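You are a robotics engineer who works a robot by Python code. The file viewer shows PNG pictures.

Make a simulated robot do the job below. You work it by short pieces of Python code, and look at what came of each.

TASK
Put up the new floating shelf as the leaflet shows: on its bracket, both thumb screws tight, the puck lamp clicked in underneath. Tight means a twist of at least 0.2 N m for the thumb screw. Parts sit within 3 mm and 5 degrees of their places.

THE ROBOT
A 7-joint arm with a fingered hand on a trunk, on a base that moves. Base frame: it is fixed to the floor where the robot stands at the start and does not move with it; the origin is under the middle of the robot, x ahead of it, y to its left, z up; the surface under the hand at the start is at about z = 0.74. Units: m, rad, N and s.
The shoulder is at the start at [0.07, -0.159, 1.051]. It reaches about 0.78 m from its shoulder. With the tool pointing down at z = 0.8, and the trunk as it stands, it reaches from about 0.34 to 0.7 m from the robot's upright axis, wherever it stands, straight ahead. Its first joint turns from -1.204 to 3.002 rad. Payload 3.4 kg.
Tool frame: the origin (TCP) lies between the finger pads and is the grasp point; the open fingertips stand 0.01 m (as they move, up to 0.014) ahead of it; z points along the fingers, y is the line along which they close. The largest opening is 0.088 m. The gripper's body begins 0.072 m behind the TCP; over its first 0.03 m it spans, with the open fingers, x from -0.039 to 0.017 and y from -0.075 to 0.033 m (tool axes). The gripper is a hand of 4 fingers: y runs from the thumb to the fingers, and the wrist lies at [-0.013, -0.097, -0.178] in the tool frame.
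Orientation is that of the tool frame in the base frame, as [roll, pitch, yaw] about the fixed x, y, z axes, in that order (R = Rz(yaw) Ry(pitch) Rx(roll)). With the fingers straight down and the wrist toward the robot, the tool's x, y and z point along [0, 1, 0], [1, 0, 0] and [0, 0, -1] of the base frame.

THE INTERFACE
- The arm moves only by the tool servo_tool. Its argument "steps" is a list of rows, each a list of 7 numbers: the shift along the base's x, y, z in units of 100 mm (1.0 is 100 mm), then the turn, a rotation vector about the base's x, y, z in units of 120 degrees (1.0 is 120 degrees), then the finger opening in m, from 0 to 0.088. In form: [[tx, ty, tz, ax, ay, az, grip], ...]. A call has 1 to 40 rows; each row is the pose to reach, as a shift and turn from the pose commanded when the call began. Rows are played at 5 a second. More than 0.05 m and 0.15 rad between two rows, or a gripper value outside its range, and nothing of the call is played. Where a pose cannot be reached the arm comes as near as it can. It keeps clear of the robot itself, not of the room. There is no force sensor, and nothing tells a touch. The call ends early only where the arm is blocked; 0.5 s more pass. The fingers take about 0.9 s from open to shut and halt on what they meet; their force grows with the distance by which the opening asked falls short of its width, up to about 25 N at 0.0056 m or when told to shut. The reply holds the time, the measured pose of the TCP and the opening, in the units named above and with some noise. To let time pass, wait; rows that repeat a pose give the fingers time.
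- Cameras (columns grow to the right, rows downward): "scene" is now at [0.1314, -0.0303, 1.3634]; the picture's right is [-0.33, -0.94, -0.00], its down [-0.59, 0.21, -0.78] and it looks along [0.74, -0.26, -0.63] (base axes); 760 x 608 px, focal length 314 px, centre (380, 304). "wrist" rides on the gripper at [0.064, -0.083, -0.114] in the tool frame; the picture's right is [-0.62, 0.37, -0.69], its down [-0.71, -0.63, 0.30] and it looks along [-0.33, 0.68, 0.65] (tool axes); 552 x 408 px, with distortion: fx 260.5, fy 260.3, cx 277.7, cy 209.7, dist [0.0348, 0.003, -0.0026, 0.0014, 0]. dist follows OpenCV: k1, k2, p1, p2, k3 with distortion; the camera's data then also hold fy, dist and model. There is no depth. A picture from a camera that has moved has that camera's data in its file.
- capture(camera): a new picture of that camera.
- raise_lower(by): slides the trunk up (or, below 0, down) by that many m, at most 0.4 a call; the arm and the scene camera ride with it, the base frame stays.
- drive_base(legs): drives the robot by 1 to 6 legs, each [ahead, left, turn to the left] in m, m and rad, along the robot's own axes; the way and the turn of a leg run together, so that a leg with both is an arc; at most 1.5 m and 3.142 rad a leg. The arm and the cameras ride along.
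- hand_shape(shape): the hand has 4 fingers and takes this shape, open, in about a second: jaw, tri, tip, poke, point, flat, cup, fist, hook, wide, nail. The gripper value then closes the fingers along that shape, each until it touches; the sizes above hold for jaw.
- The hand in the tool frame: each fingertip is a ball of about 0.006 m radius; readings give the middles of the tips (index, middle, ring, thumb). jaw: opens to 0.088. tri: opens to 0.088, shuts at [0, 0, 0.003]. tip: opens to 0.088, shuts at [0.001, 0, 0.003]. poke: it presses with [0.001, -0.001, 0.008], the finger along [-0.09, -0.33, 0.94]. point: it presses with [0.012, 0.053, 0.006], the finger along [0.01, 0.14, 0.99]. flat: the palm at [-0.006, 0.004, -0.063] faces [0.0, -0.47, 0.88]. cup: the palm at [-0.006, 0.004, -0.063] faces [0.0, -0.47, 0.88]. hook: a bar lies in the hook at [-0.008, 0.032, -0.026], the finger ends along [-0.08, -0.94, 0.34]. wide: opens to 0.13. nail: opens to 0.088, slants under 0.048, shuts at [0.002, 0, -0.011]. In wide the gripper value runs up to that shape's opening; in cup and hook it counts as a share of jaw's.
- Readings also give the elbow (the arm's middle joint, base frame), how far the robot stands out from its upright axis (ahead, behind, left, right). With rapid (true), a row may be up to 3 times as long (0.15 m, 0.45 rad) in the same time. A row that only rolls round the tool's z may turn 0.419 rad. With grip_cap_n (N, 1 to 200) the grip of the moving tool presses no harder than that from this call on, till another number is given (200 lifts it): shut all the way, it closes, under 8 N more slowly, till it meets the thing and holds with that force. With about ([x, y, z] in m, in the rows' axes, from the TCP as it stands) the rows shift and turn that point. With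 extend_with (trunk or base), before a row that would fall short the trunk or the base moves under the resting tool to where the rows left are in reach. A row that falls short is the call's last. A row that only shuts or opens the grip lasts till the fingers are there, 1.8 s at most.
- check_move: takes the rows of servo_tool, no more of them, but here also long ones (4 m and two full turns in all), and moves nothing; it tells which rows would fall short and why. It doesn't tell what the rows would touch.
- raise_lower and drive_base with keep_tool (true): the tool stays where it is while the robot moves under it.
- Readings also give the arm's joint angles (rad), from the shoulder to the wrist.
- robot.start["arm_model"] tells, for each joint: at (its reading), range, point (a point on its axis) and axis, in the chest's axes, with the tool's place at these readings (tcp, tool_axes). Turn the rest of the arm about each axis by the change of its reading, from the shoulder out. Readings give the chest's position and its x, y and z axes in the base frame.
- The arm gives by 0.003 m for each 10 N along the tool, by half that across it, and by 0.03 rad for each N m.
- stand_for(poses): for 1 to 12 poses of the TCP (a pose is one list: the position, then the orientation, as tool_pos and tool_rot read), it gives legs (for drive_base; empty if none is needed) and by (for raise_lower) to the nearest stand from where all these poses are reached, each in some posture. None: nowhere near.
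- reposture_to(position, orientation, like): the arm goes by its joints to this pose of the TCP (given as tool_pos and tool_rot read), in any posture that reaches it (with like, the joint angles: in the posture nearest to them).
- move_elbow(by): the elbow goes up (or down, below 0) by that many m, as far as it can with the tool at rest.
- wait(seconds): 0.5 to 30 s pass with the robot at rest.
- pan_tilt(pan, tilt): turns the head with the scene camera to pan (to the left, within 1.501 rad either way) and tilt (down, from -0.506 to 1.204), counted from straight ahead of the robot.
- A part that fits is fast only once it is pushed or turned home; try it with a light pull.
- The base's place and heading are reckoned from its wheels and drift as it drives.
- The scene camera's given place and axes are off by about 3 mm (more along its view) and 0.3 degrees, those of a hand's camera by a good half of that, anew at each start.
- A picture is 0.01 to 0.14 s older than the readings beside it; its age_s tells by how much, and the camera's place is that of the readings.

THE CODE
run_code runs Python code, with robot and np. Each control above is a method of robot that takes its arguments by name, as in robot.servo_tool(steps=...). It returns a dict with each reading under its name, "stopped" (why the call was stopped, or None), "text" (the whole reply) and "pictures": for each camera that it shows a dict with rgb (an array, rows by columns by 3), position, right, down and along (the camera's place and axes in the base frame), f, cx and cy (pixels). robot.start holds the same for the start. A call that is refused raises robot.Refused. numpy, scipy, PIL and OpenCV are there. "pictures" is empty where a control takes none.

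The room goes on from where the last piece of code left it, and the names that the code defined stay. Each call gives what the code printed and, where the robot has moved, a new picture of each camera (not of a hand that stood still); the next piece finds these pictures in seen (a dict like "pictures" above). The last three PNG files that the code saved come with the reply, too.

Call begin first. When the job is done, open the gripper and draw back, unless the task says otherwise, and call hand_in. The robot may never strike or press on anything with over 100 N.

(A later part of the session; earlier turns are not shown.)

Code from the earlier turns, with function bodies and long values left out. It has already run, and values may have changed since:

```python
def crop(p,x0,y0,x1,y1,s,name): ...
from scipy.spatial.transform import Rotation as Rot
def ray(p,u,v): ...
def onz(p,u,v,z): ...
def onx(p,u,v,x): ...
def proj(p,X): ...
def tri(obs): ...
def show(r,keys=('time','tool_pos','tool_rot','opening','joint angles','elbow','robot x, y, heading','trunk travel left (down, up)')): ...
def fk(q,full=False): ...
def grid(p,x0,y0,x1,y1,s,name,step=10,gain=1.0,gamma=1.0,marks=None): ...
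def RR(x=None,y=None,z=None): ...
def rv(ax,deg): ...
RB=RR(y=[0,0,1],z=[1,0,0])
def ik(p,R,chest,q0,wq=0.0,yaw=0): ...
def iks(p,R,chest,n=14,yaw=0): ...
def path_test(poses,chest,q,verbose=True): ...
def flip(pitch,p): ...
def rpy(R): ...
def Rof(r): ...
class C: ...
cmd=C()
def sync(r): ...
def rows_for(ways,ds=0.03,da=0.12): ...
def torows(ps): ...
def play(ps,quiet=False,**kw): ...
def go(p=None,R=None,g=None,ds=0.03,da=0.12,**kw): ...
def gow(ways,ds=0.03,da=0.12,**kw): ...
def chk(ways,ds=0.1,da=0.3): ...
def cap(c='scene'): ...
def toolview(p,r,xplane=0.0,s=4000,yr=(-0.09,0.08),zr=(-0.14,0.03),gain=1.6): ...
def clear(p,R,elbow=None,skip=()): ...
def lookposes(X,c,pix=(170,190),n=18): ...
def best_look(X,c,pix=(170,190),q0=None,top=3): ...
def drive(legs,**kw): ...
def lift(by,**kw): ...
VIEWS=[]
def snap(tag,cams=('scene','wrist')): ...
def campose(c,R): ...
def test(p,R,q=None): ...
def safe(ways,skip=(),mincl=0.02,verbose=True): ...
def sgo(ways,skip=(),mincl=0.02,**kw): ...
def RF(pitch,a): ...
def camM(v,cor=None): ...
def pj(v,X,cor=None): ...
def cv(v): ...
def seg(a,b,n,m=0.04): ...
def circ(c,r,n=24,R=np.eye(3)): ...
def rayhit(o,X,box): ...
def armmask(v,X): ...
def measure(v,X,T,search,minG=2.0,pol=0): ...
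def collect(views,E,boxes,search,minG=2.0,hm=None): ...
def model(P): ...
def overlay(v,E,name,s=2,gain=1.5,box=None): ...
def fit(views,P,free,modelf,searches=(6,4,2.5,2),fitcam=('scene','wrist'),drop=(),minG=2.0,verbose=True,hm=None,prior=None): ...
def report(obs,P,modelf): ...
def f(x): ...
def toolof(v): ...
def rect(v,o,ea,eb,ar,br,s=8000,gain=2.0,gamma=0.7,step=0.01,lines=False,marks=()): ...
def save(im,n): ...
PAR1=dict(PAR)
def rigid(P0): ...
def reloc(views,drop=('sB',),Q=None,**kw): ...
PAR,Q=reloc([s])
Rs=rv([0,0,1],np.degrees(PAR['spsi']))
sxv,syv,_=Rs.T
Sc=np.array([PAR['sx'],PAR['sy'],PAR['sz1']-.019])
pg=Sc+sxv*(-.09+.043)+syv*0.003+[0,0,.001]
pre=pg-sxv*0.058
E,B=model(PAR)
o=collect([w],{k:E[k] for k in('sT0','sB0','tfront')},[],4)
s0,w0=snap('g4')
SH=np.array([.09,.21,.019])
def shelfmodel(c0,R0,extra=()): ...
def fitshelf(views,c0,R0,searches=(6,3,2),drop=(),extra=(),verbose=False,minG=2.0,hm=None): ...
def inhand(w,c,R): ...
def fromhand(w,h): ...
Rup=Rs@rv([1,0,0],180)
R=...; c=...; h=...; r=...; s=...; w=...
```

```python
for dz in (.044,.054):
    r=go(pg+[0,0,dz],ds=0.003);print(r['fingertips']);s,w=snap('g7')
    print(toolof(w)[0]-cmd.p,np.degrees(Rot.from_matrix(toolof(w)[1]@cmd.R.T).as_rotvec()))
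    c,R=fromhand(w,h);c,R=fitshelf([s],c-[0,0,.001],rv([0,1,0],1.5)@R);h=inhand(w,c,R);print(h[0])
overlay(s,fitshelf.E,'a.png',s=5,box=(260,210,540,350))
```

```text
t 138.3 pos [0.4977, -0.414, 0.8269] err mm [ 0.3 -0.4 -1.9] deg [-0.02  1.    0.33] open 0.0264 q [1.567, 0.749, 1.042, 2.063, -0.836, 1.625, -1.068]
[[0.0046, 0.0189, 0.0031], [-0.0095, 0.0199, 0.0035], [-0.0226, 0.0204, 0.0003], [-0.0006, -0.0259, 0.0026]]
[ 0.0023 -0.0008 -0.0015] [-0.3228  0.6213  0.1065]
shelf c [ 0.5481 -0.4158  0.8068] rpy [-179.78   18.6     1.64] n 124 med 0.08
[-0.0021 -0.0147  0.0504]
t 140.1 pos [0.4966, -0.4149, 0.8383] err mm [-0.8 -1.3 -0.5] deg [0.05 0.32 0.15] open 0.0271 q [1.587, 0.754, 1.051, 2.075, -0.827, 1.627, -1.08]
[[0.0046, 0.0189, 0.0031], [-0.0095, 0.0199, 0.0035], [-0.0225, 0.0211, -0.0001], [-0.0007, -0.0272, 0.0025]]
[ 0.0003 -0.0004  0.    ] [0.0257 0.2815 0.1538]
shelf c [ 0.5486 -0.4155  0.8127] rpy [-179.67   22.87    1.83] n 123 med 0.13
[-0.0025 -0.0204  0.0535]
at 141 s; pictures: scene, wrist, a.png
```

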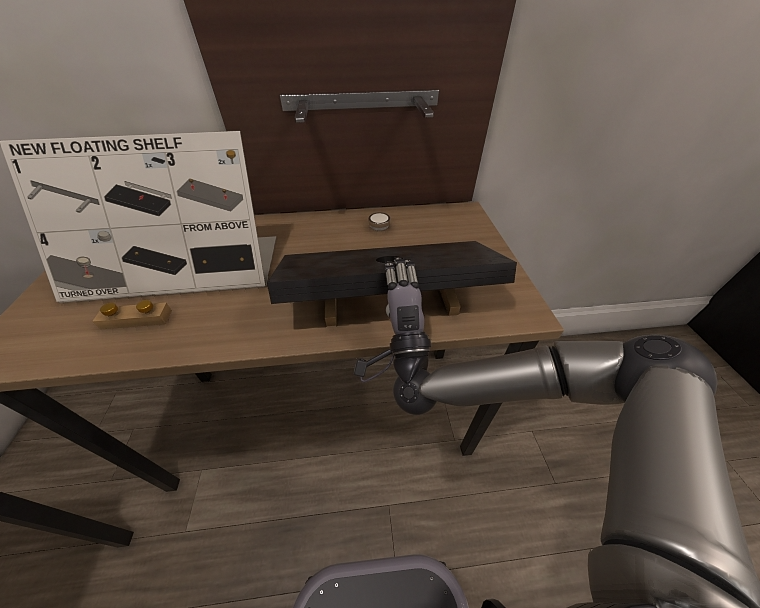

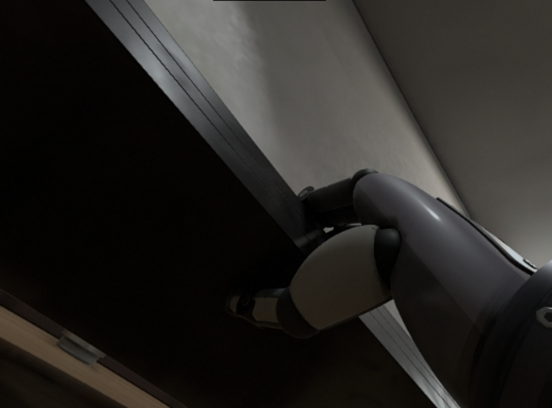

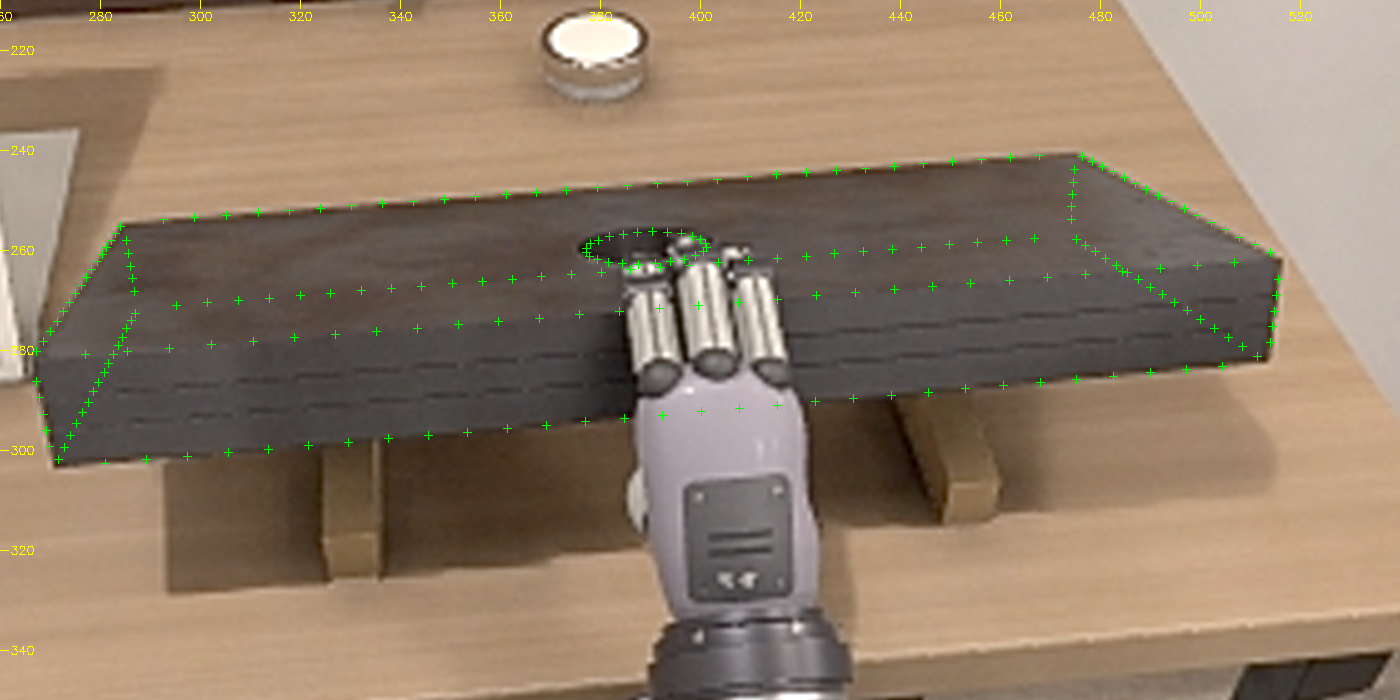

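```python
def state(tag,h,guess=None,views='s'):
    s,w=snap(tag);c,R=fromhand(w,h)
    if guess is not None: R=guess@R
    c,R=fitshelf([s] if views=='s' else [s,w],c,R);h=inhand(w,c,R)
    p,Rt=toolof(w);tips=(np.array(cmd.last['fingertips'])@Rt.T+p-c)@R
    print('  tool err mm',((p-cmd.p)*1000).round(1),'deg',np.degrees(Rot.from_matrix(Rt@cmd.R.T).as_rotvec()).round(2),'rel pitch %.1f'%np.degrees(np.arctan2(h[1][1,0],h[1][2,0])),'in hand',h[0].round(4))
    print('  tips(tool y)',[t[1] for t in cmd.last['fingertips']],'depth',((tips[:,0]+.09)*1000).round(1),'normal',(tips[:,2]*1000).round(1),'lat',(tips[:,1]*1000).round(1))
    return s,w,c,R,h
def gap(c,R,xb=.617):
    n=R[:,2]*np.sign(R[2,2]);return c[2]-(xb-c[0])*n[0]/n[2]-.019/n[2]-.7648
for dz in (.062,.070):
    r=go(pg+[0,0,dz],ds=0.003);s,w,c,R,h=state('g8',h,rv([0,1,0],1.5));print('gap',gap(c,R))
overlay(s,fitshelf.E,'a.png',s=5,box=(260,210,540,350))
```

```text
t 141.6 pos [0.4965, -0.4138, 0.8447] err mm [-0.9 -0.2 -2.1] deg [0.22 0.32 0.38] open 0.027 q [1.604, 0.759, 1.058, 2.091, -0.81, 1.621, -1.091]
shelf c [ 0.5473 -0.4145  0.8187] rpy [-178.54   24.29    1.48] n 120 med 0.13
  tool err mm [ 0.5  0.2 -1.8] deg [0.13 0.36 0.15] rel pitch -17.9 in hand [-0.002  -0.0206  0.052 ]
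  tips(tool y) [0.0189, 0.0199, 0.0203, -0.0271] depth [31.3 31.3 27.  45. ] normal [-22.4 -23.7 -23.   21.5] lat [-7.5  6.6 19.8 -3. ]
gap 0.0015851444989654073
t 143.2 pos [0.4968, -0.4144, 0.8535] err mm [-0.6 -0.8 -1.3] deg [0.11 0.37 0.04] open 0.0268 q [1.623, 0.768, 1.065, 2.105, -0.794, 1.611, -1.101]
shelf c [ 0.5473 -0.4152  0.8261] rpy [-176.62   25.28    0.75] n 122 med 0.17
  tool err mm [ 0.7 -1.  -1.7] deg [0.13 0.27 0.15] rel pitch -19.0 in hand [-0.0016 -0.0215  0.0518]
  tips(tool y) [0.0189, 0.0194, 0.0203, -0.0286] depth [30.3 30.4 26.8 45.5] normal [-21.8 -23.1 -23.6  23. ] lat [-6.9  6.4 20.1 -1.9]
gap 0.007239911766106055
at 144 s; pictures: scene, wrist, a.png
```

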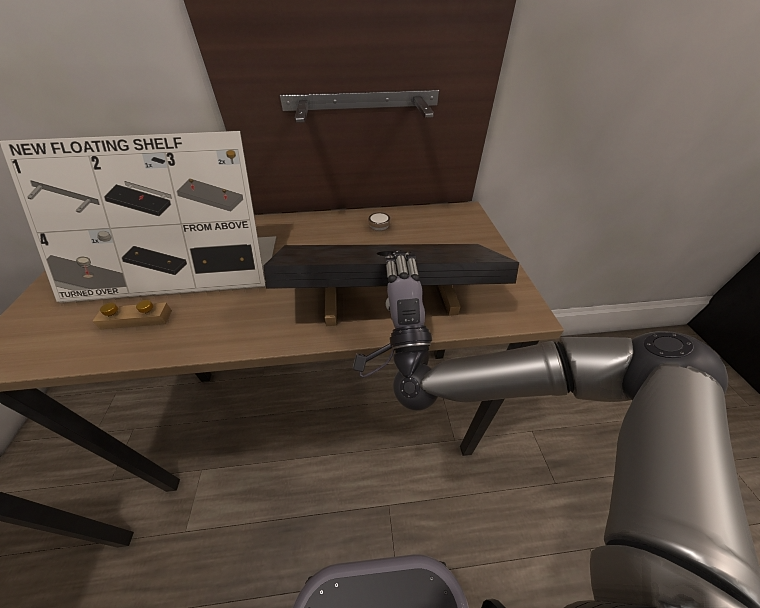

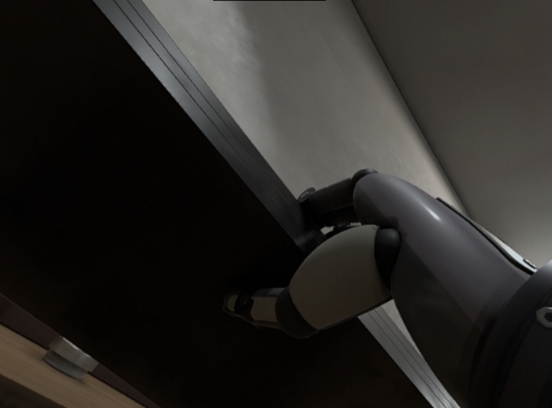

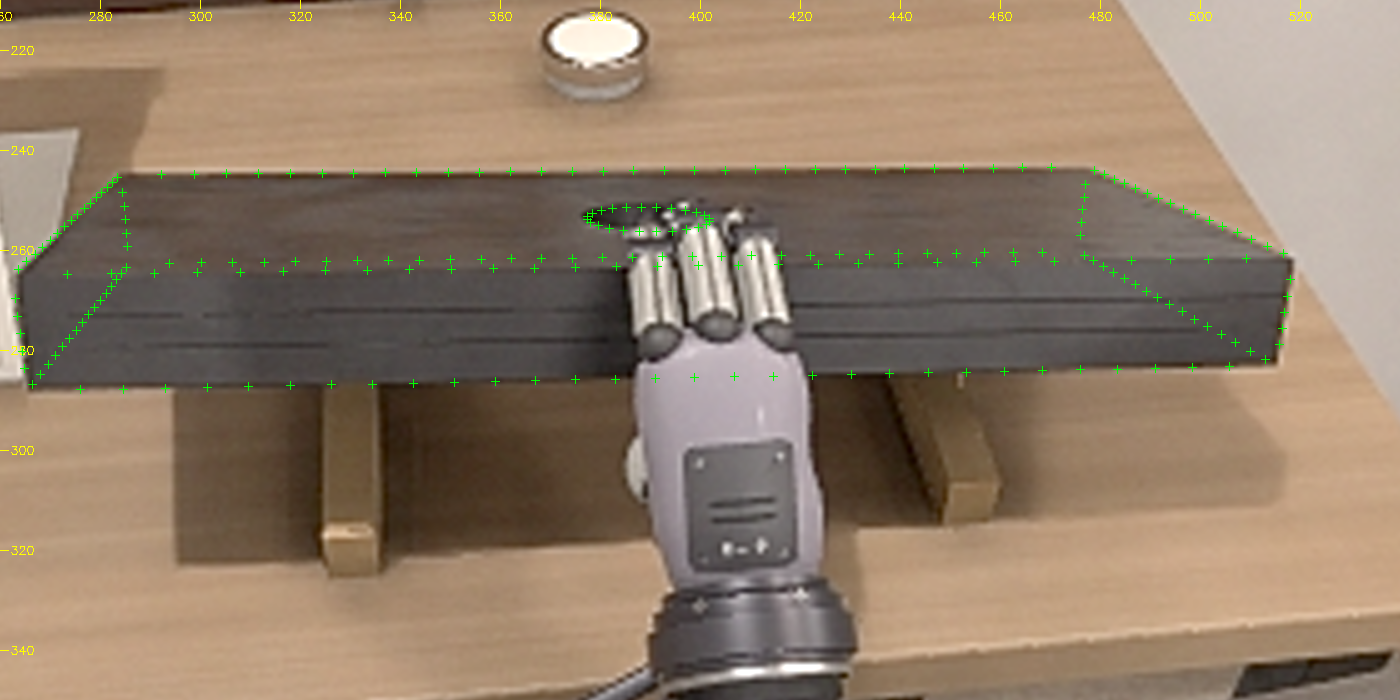

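```python
E,B=model(PAR)
for v in [v for v in VIEWS if v['tag'] in('g0','g1','g6','g7','g8') and v['cam']=='wrist']:
    report(collect([v],{k:E[k] for k in('pB','tfront','bT','bB','pR')},[],5),PAR,model)
overlay(w,E,'a.png',s=2,gain=2)
r=go(pg+[0,0,.05],ds=0.004);s,w,c,R,h=state('g9',h,rv([1,0,0],-3)@rv([0,1,0],-3));print('gap',gap(c,R))
```

```text
35 w bT:0.6(21) bB:0.3(24) pR:0.2(8)
37 w tfront:-2.7(3) bT:-4.9(9) bB:0.7(24) pR:0.3(2)
47 w pB:-2.8(7) tfront:1.2(1) pR:0.2(1)
49 w pB:-1.6(13) pR:0.3(1)
51 w pB:-2.0(12)
53 w pB:-2.4(10)
55 w pB:-1.4(7)
57 w pB:-1.3(9)
t 145.2 pos [0.4978, -0.4152, 0.8374] err mm [ 0.4 -1.6  2.6] deg [ 0.07 -0.77 -0.02] open 0.0272 q [1.583, 0.742, 1.038, 2.061, -0.845, 1.644, -1.068]
shelf c [ 0.5491 -0.4176  0.8108] rpy [179.77  21.63   0.34] n 121 med 0.11
  tool err mm [-0.3 -0.6  1. ] deg [ 0.1  -0.74  0.25] rel pitch -16.4 in hand [-0.0045 -0.0201  0.054 ]
  tips(tool y) [0.0189, 0.0207, 0.0208, -0.027] depth [29.6 29.3 26.4 43. ] normal [-22.9 -24.7 -23.8  21. ] lat [-8.1  4.9 20.2 -2.2]
gap -0.0013763694183218655
at 146 s; pictures: scene, wrist, a.png
```

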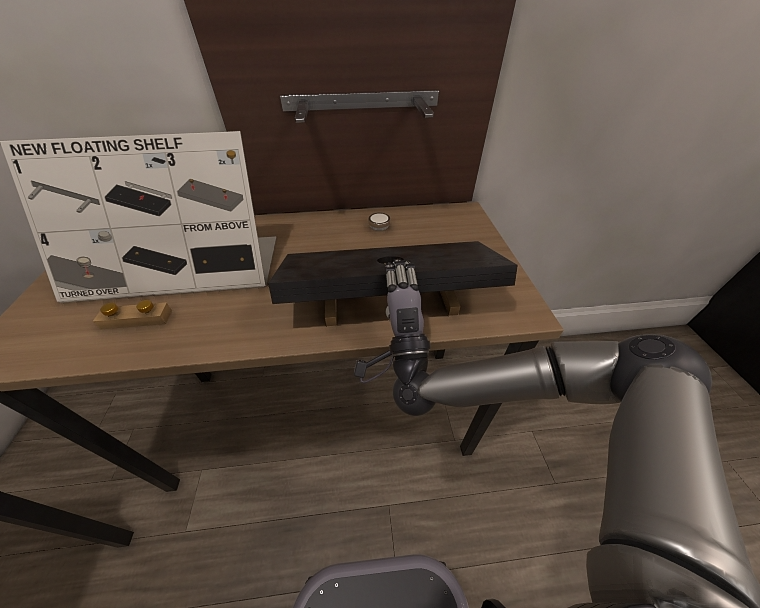

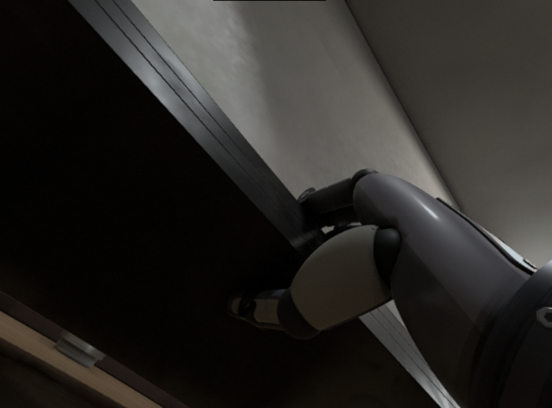

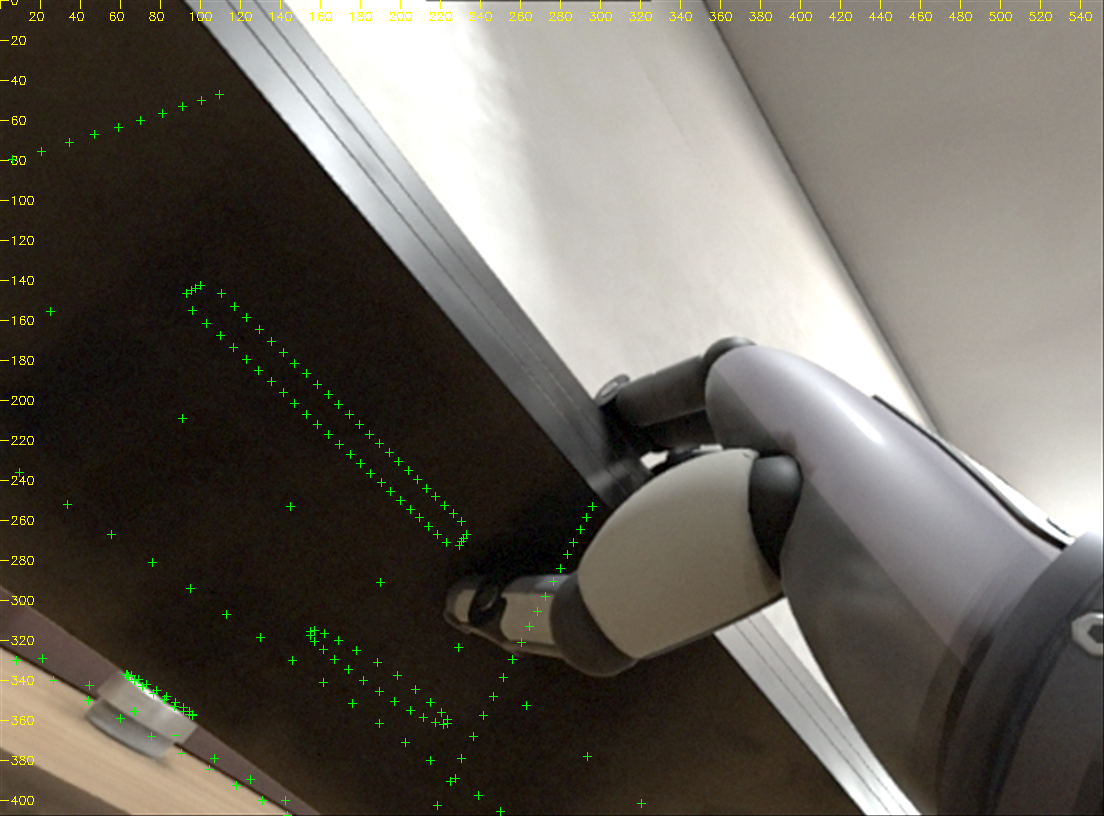

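```python
r=go(pg+[0,0,.025],ds=0.004);s,w,c,R,h=state('g10',h,rv([0,1,0],-10));print('gap',gap(c,R))
r=go(pg+[0,0,.003],ds=0.003);s,w,c,R,h=state('g11',h,rv([0,1,0],-8));print('gap',gap(c,R))
r=go(g=0.04);r=go(pg,g=0.05);r=go(g=.05);s,w,c,R,h=state('g12',h)
overlay(s,fitshelf.E,'a.png',s=5,box=(260,210,540,350))
```

```text
t 147.9 pos [0.4962, -0.4147, 0.8093] err mm [-1.2 -1.1 -0.5] deg [ 0.06 -0.14  0.21] open 0.0256 q [1.499, 0.721, 1.038, 2.004, -0.897, 1.66, -1.044]
shelf c [ 0.548  -0.4174  0.7962] rpy [179.9   10.69   0.44] n 122 med 0.10
  tool err mm [-0.8 -0.9 -0.1] deg [-0.03  0.02  0.07] rel pitch -4.7 in hand [-0.0038 -0.008   0.0524]
  tips(tool y) [0.0189, 0.0207, 0.0195, -0.026] depth [38.1 38.  36.5 40.6] normal [-22.7 -24.5 -23.2  22.1] lat [-7.7  5.3 20.1 -3.2]
gap -0.000928925949218784
t 150.4 pos [0.496, -0.4145, 0.788] err mm [-1.4 -0.9  0.2] deg [-0.05 -0.32  0.04] open 0.0249 q [1.457, 0.693, 1.014, 1.957, -0.927, 1.688, -1.014]
shelf c [ 0.5442 -0.417   0.7841] rpy [179.99   0.56   0.16] n 128 med 0.09
  tool err mm [-2.5 -0.4  1.2] deg [-0.04 -0.32  0.  ] rel pitch 5.1 in hand [-0.0038  0.      0.0495]
  tips(tool y) [0.0195, 0.0207, 0.0195, -0.026] depth [45.6 45.2 43.5 39.7] normal [-23.5 -24.8 -23.8  21.6] lat [-8.3  5.4 20.2 -3. ]
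gap -0.0004165933136032196
t 152.5 pos [0.4977, -0.4141, 0.788] err mm [ 0.3 -0.5  0.2] deg [ 0.17 -0.03  0.15] open 0.0411 q [1.457, 0.691, 1.016, 1.953, -0.922, 1.684, -1.009]
t 153.2 pos [0.4973, -0.4142, 0.7853] err mm [-0.1 -0.6  0.5] deg [0.23 0.03 0.04] open 0.0483 q [1.452, 0.686, 1.014, 1.943, -0.923, 1.686, -1.004]
t 153.5 pos [0.4973, -0.4142, 0.7851] err mm [-0.1 -0.6  0.3] deg [ 0.17 -0.08  0.1 ] open 0.0498 q [1.45, 0.686, 1.014, 1.943, -0.923, 1.686, -1.004]
shelf c [ 0.5441 -0.4169  0.7832] rpy [179.99  -0.15   0.13] n 129 med 0.09
  tool err mm [0.7 0.4 1.2] deg [ 0.15 -0.02  0.02] rel pitch 6.1 in hand [-0.0045  0.002   0.0459]
  tips(tool y) [0.0312, 0.0303, 0.0316, -0.0313] depth [51.  50.  47.9 43.8] normal [-33.5 -32.7 -34.2  28.5] lat [-9.4  5.1 19.  -4.4]
at 154 s; pictures: scene, wrist, a.png
```

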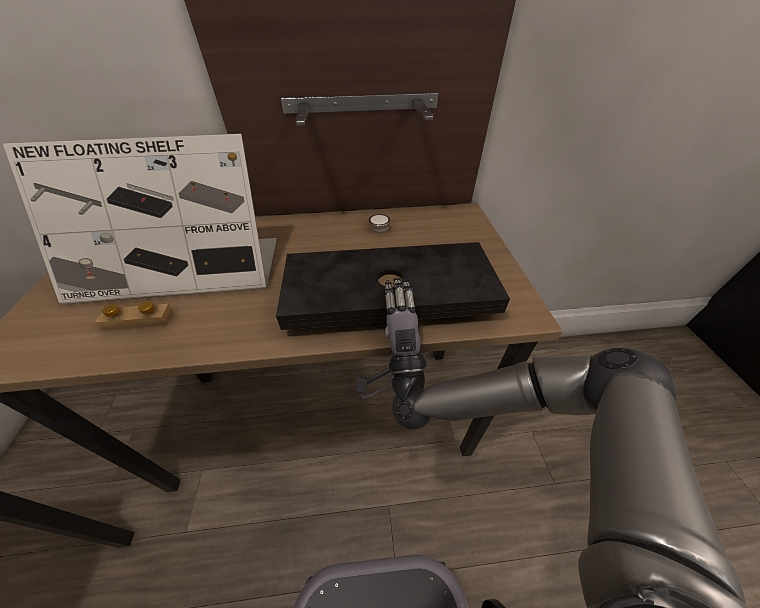

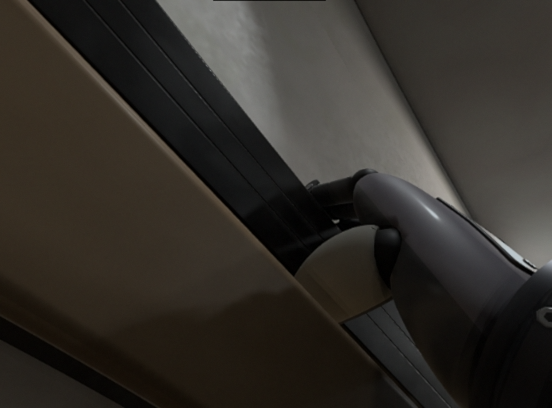

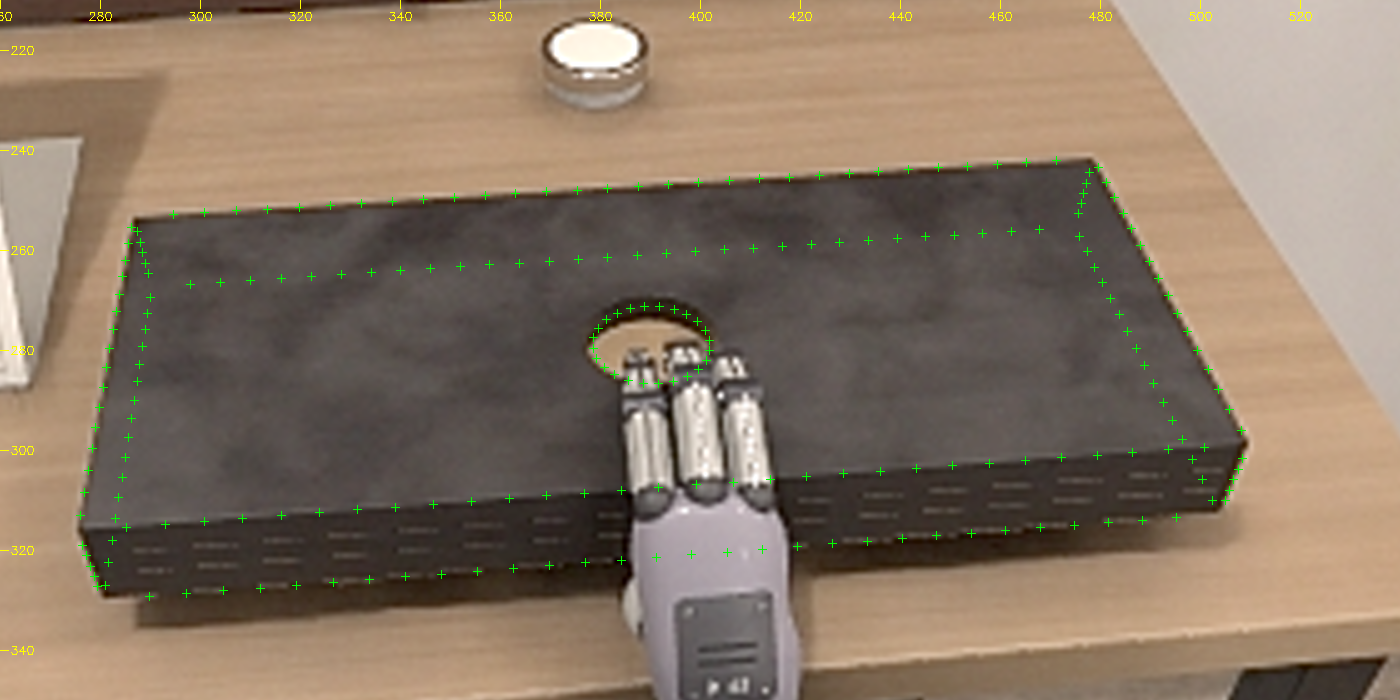

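```python
Rs1=rv([0,0,1],np.degrees(PAR1['spsi']));Os=np.array([PAR1['sx'],PAR1['sy'],PAR1['sz1']])
ims=[rect(VIEWS[i],Os,-Rs1[:,1],Rs1[:,0],(-.035,.035),(-.045,.025),s=7000,gain=3,step=.005) for i in (28,32,1,30,15,2)]
save(np.vstack([np.hstack(ims[:3]),np.hstack(ims[3:])]),'a.png')
Lc=np.array([PAR1['lx'],PAR1['ly'],.739])
def sideview(v,C,ar=(-.04,.04),br=(-.015,.045),s=7000,gain=1.8,**kw):
    o,_=camM(v);d=C-o;d[2]=0;d/=np.linalg.norm(d);e=np.cross(d,[0,0,1]);print('elev %.0f'%np.degrees(np.arctan2((o-C)[2],np.linalg.norm((o-C)[:2]))),'dist %.2f'%np.linalg.norm(o-C))
    return rect(v,C,e,[0,0,1],ar,br,s=s,gain=gain,step=.005,**kw)
ims=[sideview(VIEWS[i],Lc) for i in (57,53,32,5)]
save(np.vstack([np.hstack(ims[:2]),np.hstack(ims[2:])]),'b.png')
```

```text
elev 6 dist 0.45
elev 4 dist 0.45
elev 30 dist 0.65
elev 37 dist 0.33
at 154 s; pictures: a.png, b.png
```

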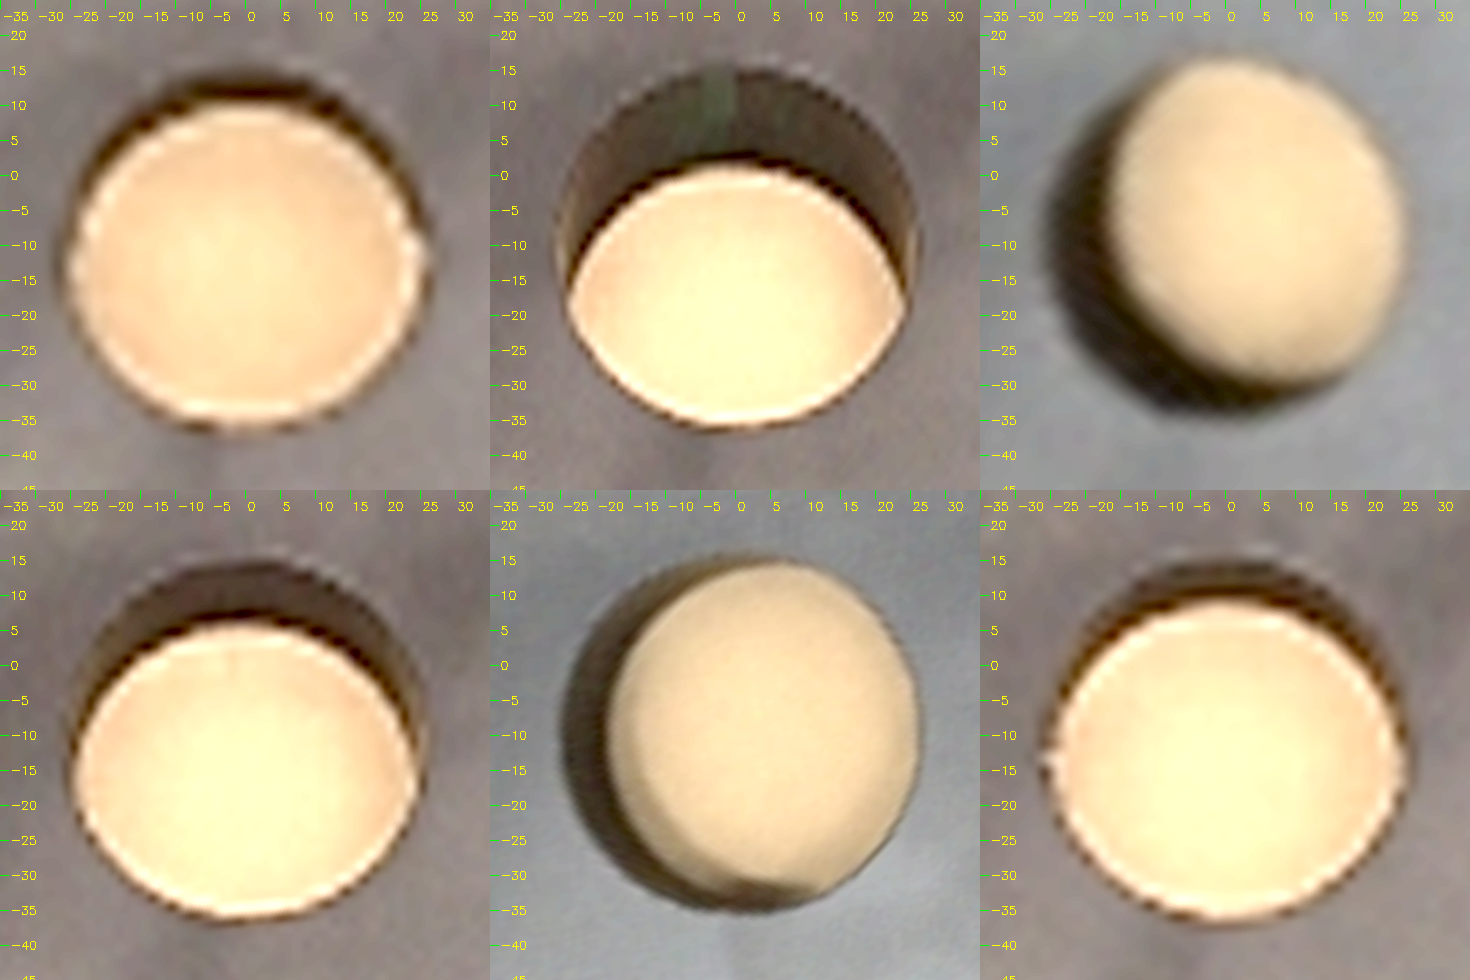

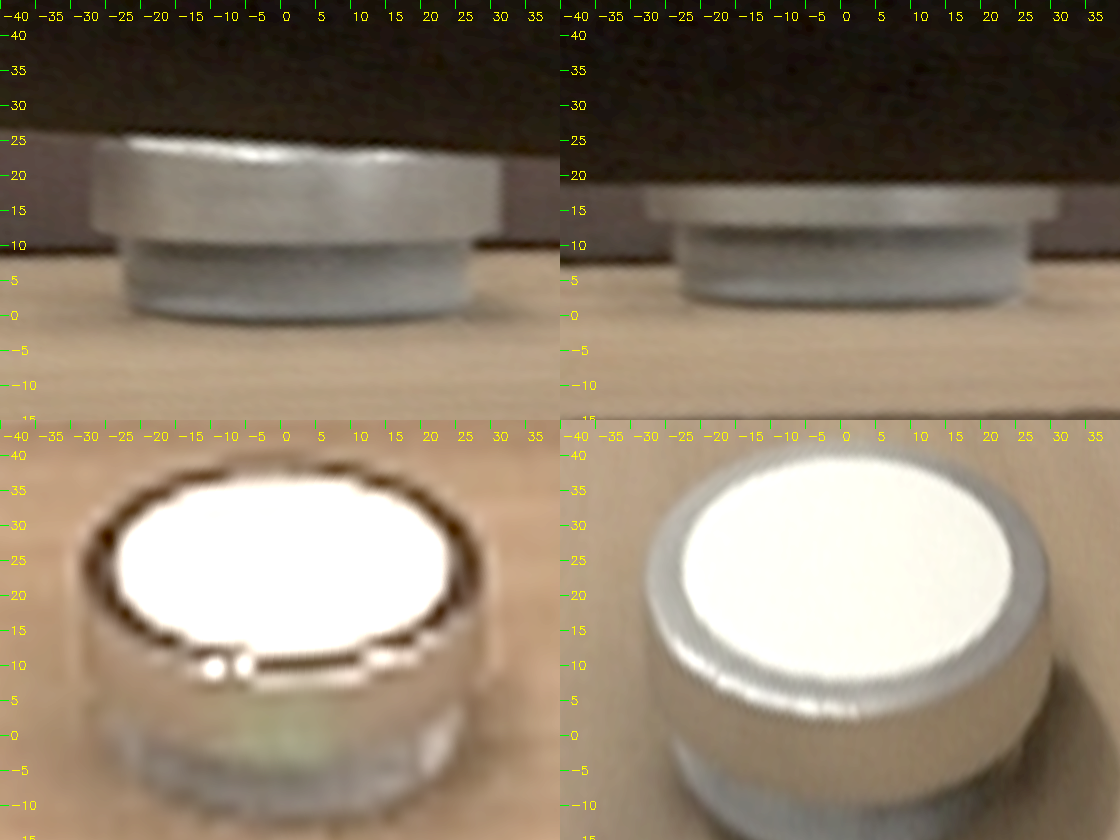

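```python
def shelfmodel(c0,R0,extra=()):
    def m(Q):
        R=Rot.from_rotvec([Q['a'],Q['b'],Q['c']]).as_matrix()@R0;c=c0+[Q['x'],Q['y'],Q['z']];G=lambda X:X@R.T+c;E={}
        Wd,L,H=SH;cs=[(-Wd,L),(-Wd,-L),(Wd,-L),(Wd,L)]
        for i in range(4):
            a,b=cs[i],cs[(i+1)%4];n=30 if i%2==0 else 16
            E['sT%d'%i]=G(seg([*a,H],[*b,H],n));E['sB%d'%i]=G(seg([*a,-H],[*b,-H],n));E['sV%d'%i]=G(seg([*a,-H],[*a,H],5,.2))
        m.c,m.R=c,R;return E,[(c,R,SH-3e-4)]+list(extra)
    return m
c_rest,R_rest=c.copy(),R.copy()
r=go(pre+[-.005,0,0.001],ds=0.01);r=go(pre+[-.005,0,.03],ds=0.015)
keep=(cmd.p.copy(),cmd.R.copy())
r=lift(0.17,keep_tool=True);print(keep[0]-cmd.p)
robot.pan_tilt(pan=-0.1,tilt=0.85);s,w=snap('g13');c_rest,R_rest=fitshelf([s],c_rest,R_rest)
yaw=Rot.from_matrix(R_rest).as_euler('xyz')[2];Rs=rv([0,0,1],np.degrees(yaw));sxv,syv,_=Rs.T
c_rest[2]=.7835
RG=Rs@rv([0,1,0],9)@RB;pg=c_rest+sxv*(-.09+.047)+syv*0.006+[0,0,.0005]
piv=np.array([.616,c_rest[1],.7645])
def tilt(a): Rt=rv(syv,a);return piv+Rt@(pg-piv),Rt@RG
ch=np.array(cmd.last['chest position']);print(ch)
ps=[(pg,RG)]+[tilt(a) for a in (15,30,45,60,72)]
_,q=path_test(ps,ch,np.array(cmd.last['joint angles']))
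ps=[([.53,-.42,1.0],RF(80,a)) for a in (180,150,120,90,60,30,0)]+[([.53,-.42,1.0],RF(a,0)) for a in (50,20,-17)]+[([.62,-.39,1.01],RF(-17,0))]
_,q=path_test(ps,ch+[0,0,.12],q)
```

```text
t 155.9 pos [0.4343, -0.4153, 0.7849] err mm [-0.1 -0.8 -0.9] deg [ 0.23 -0.03  0.1 ] open 0.0498 q [1.445, 0.738, 0.941, 2.159, -1.011, 1.831, -1.119]
t 156.9 pos [0.4354, -0.4148, 0.8148] err mm [ 1.  -0.3  0. ] deg [0.17 0.09 0.1 ] open 0.0498 q [1.522, 0.78, 0.972, 2.241, -0.953, 1.792, -1.166]
stopped: None | time=159.9 | tool_pos=[0.4345, -0.4149, 0.8141] | tool_rot=[1.676, -0.003, 1.586] | opening=0.0498 | joint angles=[1.124, 0.538, 0.894, 1.698, -1.103, 1.929, -0.89] | elbow=[0.2283, -0.6315, 0.9491] | robot x, y, heading=[-0.0562, -0.3427, -0.007] | trunk travel left (down, up)=[-0.698, 0.142]
[-0.0001  0.0004  0.0007]
shelf c [ 0.5444 -0.4169  0.7831] rpy [179.99  -0.09   0.16] n 111 med 0.08
[-0.0587 -0.3472  1.074 ]
[ 0.5  -0.41  0.78] [ 0.68  0.55  1.59  1.4  -1.43  1.42 -0.87] e0.000 el [ 0.17 -0.63  0.88] wr [ 0.31 -0.42  0.72]
[ 0.51 -0.41  0.81] [ 0.86  0.69  1.52  1.73 -1.02  1.31 -1.1 ] e0.000 el [ 0.19 -0.66  0.92] wr [ 0.31 -0.42  0.8 ]
[ 0.53 -0.41  0.84] [ 1.21  0.74  1.33  1.89 -0.51  1.26 -1.21] e0.000 el [ 0.22 -0.67  0.99] wr [ 0.33 -0.42  0.88]
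[ 0.55 -0.41  0.86] [ 1.68  0.65  1.02  1.87  0.05  1.12 -1.16] e0.000 el [ 0.25 -0.65  1.09] wr [ 0.37 -0.42  0.95]
[ 0.58 -0.41  0.87] [ 1.88  0.54  0.94  1.68  0.58  0.86 -1.39] e0.000 el [ 0.26 -0.63  1.13] wr [ 0.42 -0.42  1.  ]
[ 0.6  -0.41  0.88] [ 1.9   0.43  0.94  1.41  1.12  0.74 -1.82] e0.000 el [ 0.27 -0.6   1.14] wr [ 0.48 -0.42  1.04]
[ 0.53 -0.42  1.  ] [ 1.98  0.61  0.93  1.8   0.9   0.88 -1.59] e0.000 el [ 0.24 -0.65  1.28] wr [ 0.4  -0.43  1.16]
[ 0.53 -0.42  1.  ] [ 2.02  0.4   0.88  1.71  1.07  1.16 -1.12] e0.000 el [ 0.26 -0.59  1.29] wr [ 0.41 -0.38  1.16]
[ 0.53 -0.42  1.  ] [ 2.03  0.2   0.82  1.48  1.42  1.34 -0.81] e0.000 el [ 0.27 -0.54  1.3 ] wr [ 0.44 -0.34  1.16]
[ 0.53 -0.42  1.  ] [ 1.95  0.06  0.82  1.16  1.72  1.54 -0.59] e0.000 el [ 0.28 -0.5   1.28] wr [ 0.49 -0.32  1.17]
[ 0.53 -0.42  1.  ] [ 1.81 -0.04  0.86  0.75  1.93  1.76 -0.39] e0.000 el [ 0.29 -0.47  1.24] wr [ 0.54 -0.33  1.18]
[ 0.53 -0.42  1.  ] [ 1.62 -0.16  1.03  0.21  1.94  1.96 -0.19] e0.055 el [ 0.28 -0.44  1.19] wr [ 0.57 -0.36  1.19]
[ 0.53 -0.42  1.  ] [ 1.6  -0.06  1.28  0.2   1.99  1.95  0.28] e0.120 el [ 0.29 -0.46  1.19] wr [ 0.58 -0.41  1.19]
[ 0.53 -0.42  1.  ] [1.83 0.42 1.16 1.31 1.85 1.32 0.81] e0.000 el [ 0.27 -0.6   1.25] wr [ 0.49 -0.41  1.2 ]
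[ 0.53 -0.42  1.  ] [1.88 0.59 1.05 1.81 1.14 1.   1.4 ] e0.000 el [ 0.25 -0.64  1.26] wr [ 0.4  -0.41  1.15]
[ 0.53 -0.42  1.  ] [ 1.33  0.72  1.34  1.95 -0.05  1.23  1.76] e0.000 el [ 0.23 -0.67  1.13] wr [ 0.33 -0.41  1.04]
[ 0.62 -0.39  1.01] [1.39 0.48 1.35 1.52 0.08 1.02 1.72] e0.000 el [ 0.27 -0.61  1.14] wr [ 0.42 -0.38  1.05]
at 161 s; pictures: scene, wrist
```

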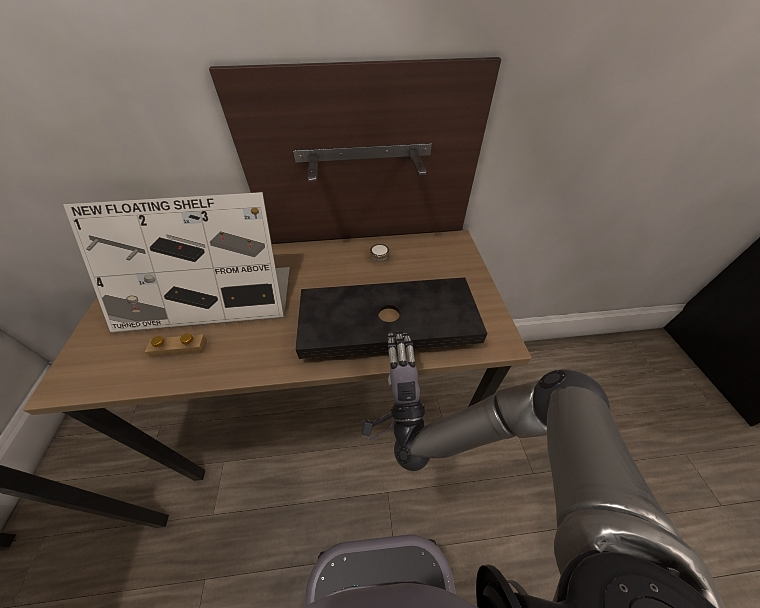

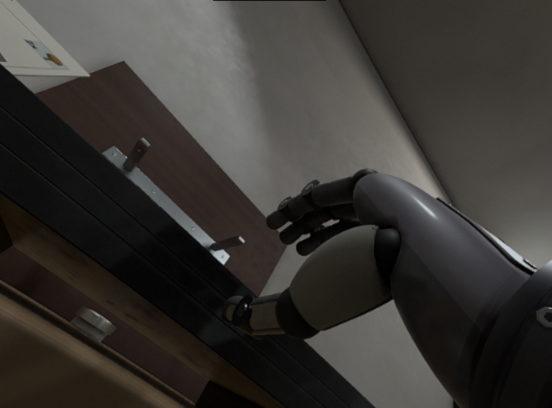

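```python
r=go(cmd.p+[0.02,0,0.04],rv([0,1,0],15)@cmd.R)
r=drive([[0.06,0,0]],keep_tool=True);cmd.stand=3
s,w=snap('g14');PAR,Q=reloc([s],drop=('s','oh'));c_rest,R_rest=fitshelf([s],c_rest,R_rest)
yaw=Rot.from_matrix(R_rest).as_euler('xyz')[2];Rs=rv([0,0,1],np.degrees(yaw));sxv,syv,_=Rs.T
c_rest[2]=.7835
RG=Rs@rv([0,1,0],9)@RB;pg=c_rest+sxv*(-.09+.047)+syv*0.006+[0,0,.0005];piv=np.array([.616+Q['dx']+.0008,c_rest[1],.7645])
pre=pg-sxv*.058
def RH(a): return rv([0,0,1],a)@rv([0,1,0],99)@RB   # shelf hanging plumb, spun by a
ways=[(pre+[0,0,.03],RG,.05),(pre,RG,.05),(pg,RG,.05)]+[(*tilt(a),None) for a in (15,30,45,60,72)]+[([.55,-.42,.96],RH(0),None)]+[([.53,-.45,.97],RH(-a),None) for a in (45,90,135,180)]+[([.53,-.42,.97],RF(a,0),None) for a in (40,-17)]
print(safe(ways,mincl=-1))
```

```text
t 162.7 pos [0.4546, -0.4154, 0.854] err mm [ 0.1 -0.5 -0.1] deg [-0.17  0.18  0.3 ] open 0.0496 q [1.274, 0.714, 1.004, 2.012, -0.873, 1.667, -1.03]
stopped: None | time=164.6 | tool_pos=[0.455, -0.4154, 0.854] | tool_rot=[1.939, -0.004, 1.589] | opening=0.0496 | joint angles=[1.218, 0.749, 0.942, 2.175, -0.984, 1.808, -1.122] | elbow=[0.2659, -0.6802, 0.9808] | robot x, y, heading=[-0.0059, -0.3485, -0.003] | trunk travel left (down, up)=[-0.697, 0.143]
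search 8 n 174 med|r| 0.102
search 4 n 172 med|r| 0.087
search 2.5 n 174 med|r| 0.087
{'dx': (-0.0, 0.0002), 'dy': (-0.0019, 0.0001), 'dz': (-0.0003, 0.0002), 'dpsi': (-0.0021, 0.0003)}
shelf c [ 0.5445 -0.4175  0.7831] rpy [-179.99   -0.08    0.11] n 105 med 0.08
safe? False (-0.018, 'shelf') margin 0.09 e 0.000 [1.73 0.78 1.16 2.29 0.21 1.41 1.83] would fall short: row 26 (row 26: joint 3, 5 at its end (1 is at the shoulder); short by 0.001 m and 3.979 rad; another posture of the arm reaches the last pose; with extend_with the robot looks for a place from which the rows are in reach)
fingertips at the last pose, as now bent (base frame): [[0.541, -0.425, 0.941], [0.541, -0.411, 0.941], [0.538, -0.397, 0.94], [0.523, -0.42, 1.0]]
False
at 165 s; pictures: scene, wrist
```

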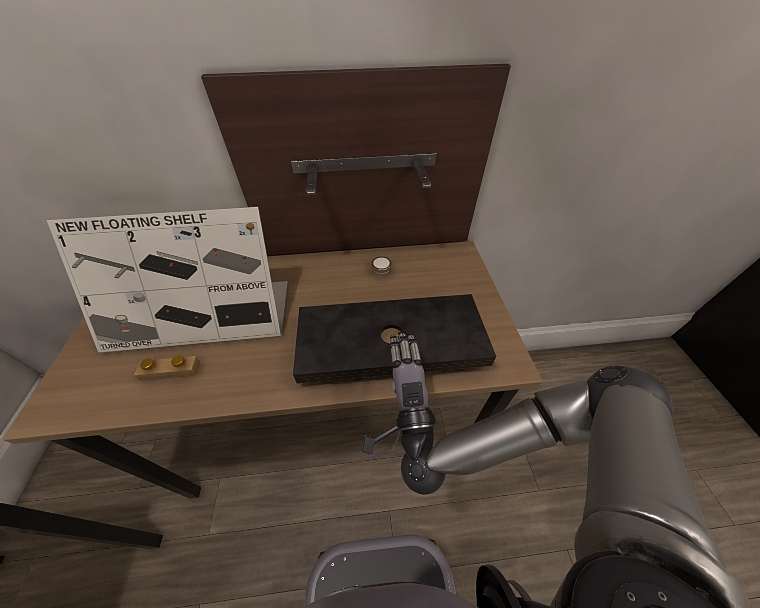

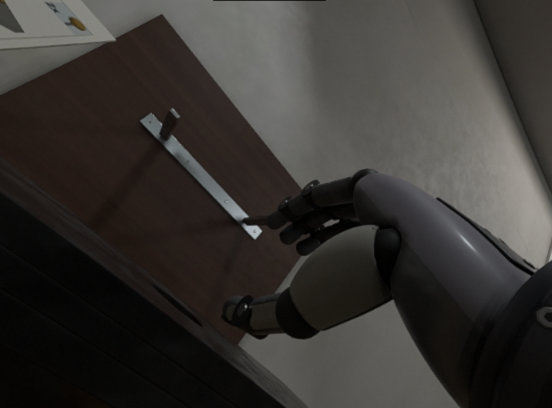

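```python
def torows(ps):
    out=[];prev=np.zeros(3)
    for p,R,g in ps:
        w=Rot.from_matrix(R@cmd.R.T).as_rotvec();n=np.linalg.norm(w)
        if n>1e-6:
            alt=w*(n-2*np.pi)/n
            if np.linalg.norm(alt-prev)<np.linalg.norm(w-prev): w=alt
        prev=w;out.append([*((p-cmd.p)*10),*(w/np.radians(120)),float(g)])
    return out
def play(ps,quiet=False,**kw):
    i=0
    while i<len(ps):
        j=i+1
        while j<min(len(ps),i+40) and Rot.from_matrix(ps[j][1]@cmd.R.T).magnitude()<2.2: j+=1
        c=ps[i:j];i=j
        r=robot.servo_tool(steps=[[float(x) for x in row] for row in torows(c)],**kw)
        cmd.p,cmd.R,cmd.g=c[-1][0].copy(),c[-1][1].copy(),c[-1][2];cmd.last=r
        ep=np.array(r['tool_pos'])-cmd.p;er=Rot.from_matrix(Rof(r)@cmd.R.T).as_rotvec()
        if not quiet or r['stopped']: print('t',r['time'],'pos',r['tool_pos'],'err mm',(ep*1000).round(1),'deg',np.degrees(er).round(2),'open',r['opening'],'q',r['joint angles'])
        if r['stopped'] or np.linalg.norm(ep)>0.012:
            print('STOP',r['text']);sync(r);raise RuntimeError('stopped')
    return r
if safe(ways,mincl=-1):
    r=gow(ways[:2],ds=0.012);s,w=snap('g15');print(toolof(w)[0]-cmd.p)
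    cmd.p=cmd.p+(toolof(w)[0]-cmd.p)*0.8   # my book-keeping of the commanded pose, after the drive
    r=go(pre,quiet=True);r=go(pg,ds=0.008)
    s,w=snap('g16');h=inhand(w,c_rest,R_rest);s,w,c,R,h=state('g16',h)
    overlay(s,fitshelf.E,'a.png',s=5,box=(260,260,540,420))
```

```text
safe? True (-0.018, 'shelf') margin 0.09 e 0.000 [1.73 0.78 1.16 2.29 0.21 1.41 1.83] 
t 167.0 pos [0.4426, -0.4116, 0.7839] err mm [-0.9  0.1 -0.1] deg [0.06 0.06 0.07] open 0.0496 q [0.843, 0.625, 1.1, 1.756, -1.328, 1.861, -1.023]
[-0.0008  0.0018 -0.0006]
t 170.6 pos [0.5015, -0.4144, 0.7841] err mm [-0.  -2.8  0.1] deg [0.06 0.12 0.19] open 0.0496 q [0.881, 0.588, 1.178, 1.606, -1.25, 1.733, -0.922]
shelf c [ 0.5445 -0.4175  0.7832] rpy [179.99  -0.09   0.07] n 109 med 0.08
  tool err mm [ 0.5 -0.3  0.4] deg [-0.02  0.22  0.03] rel pitch 9.3 in hand [-0.0057  0.0056  0.0422]
  tips(tool y) [0.0312, 0.0303, 0.0316, -0.0322] depth [56.2 54.9 52.7 45.3] normal [-31.5 -30.8 -32.5  31. ] lat [-11.3   3.2  17.1  -5.5]
at 172 s; pictures: scene, wrist, a.png
```

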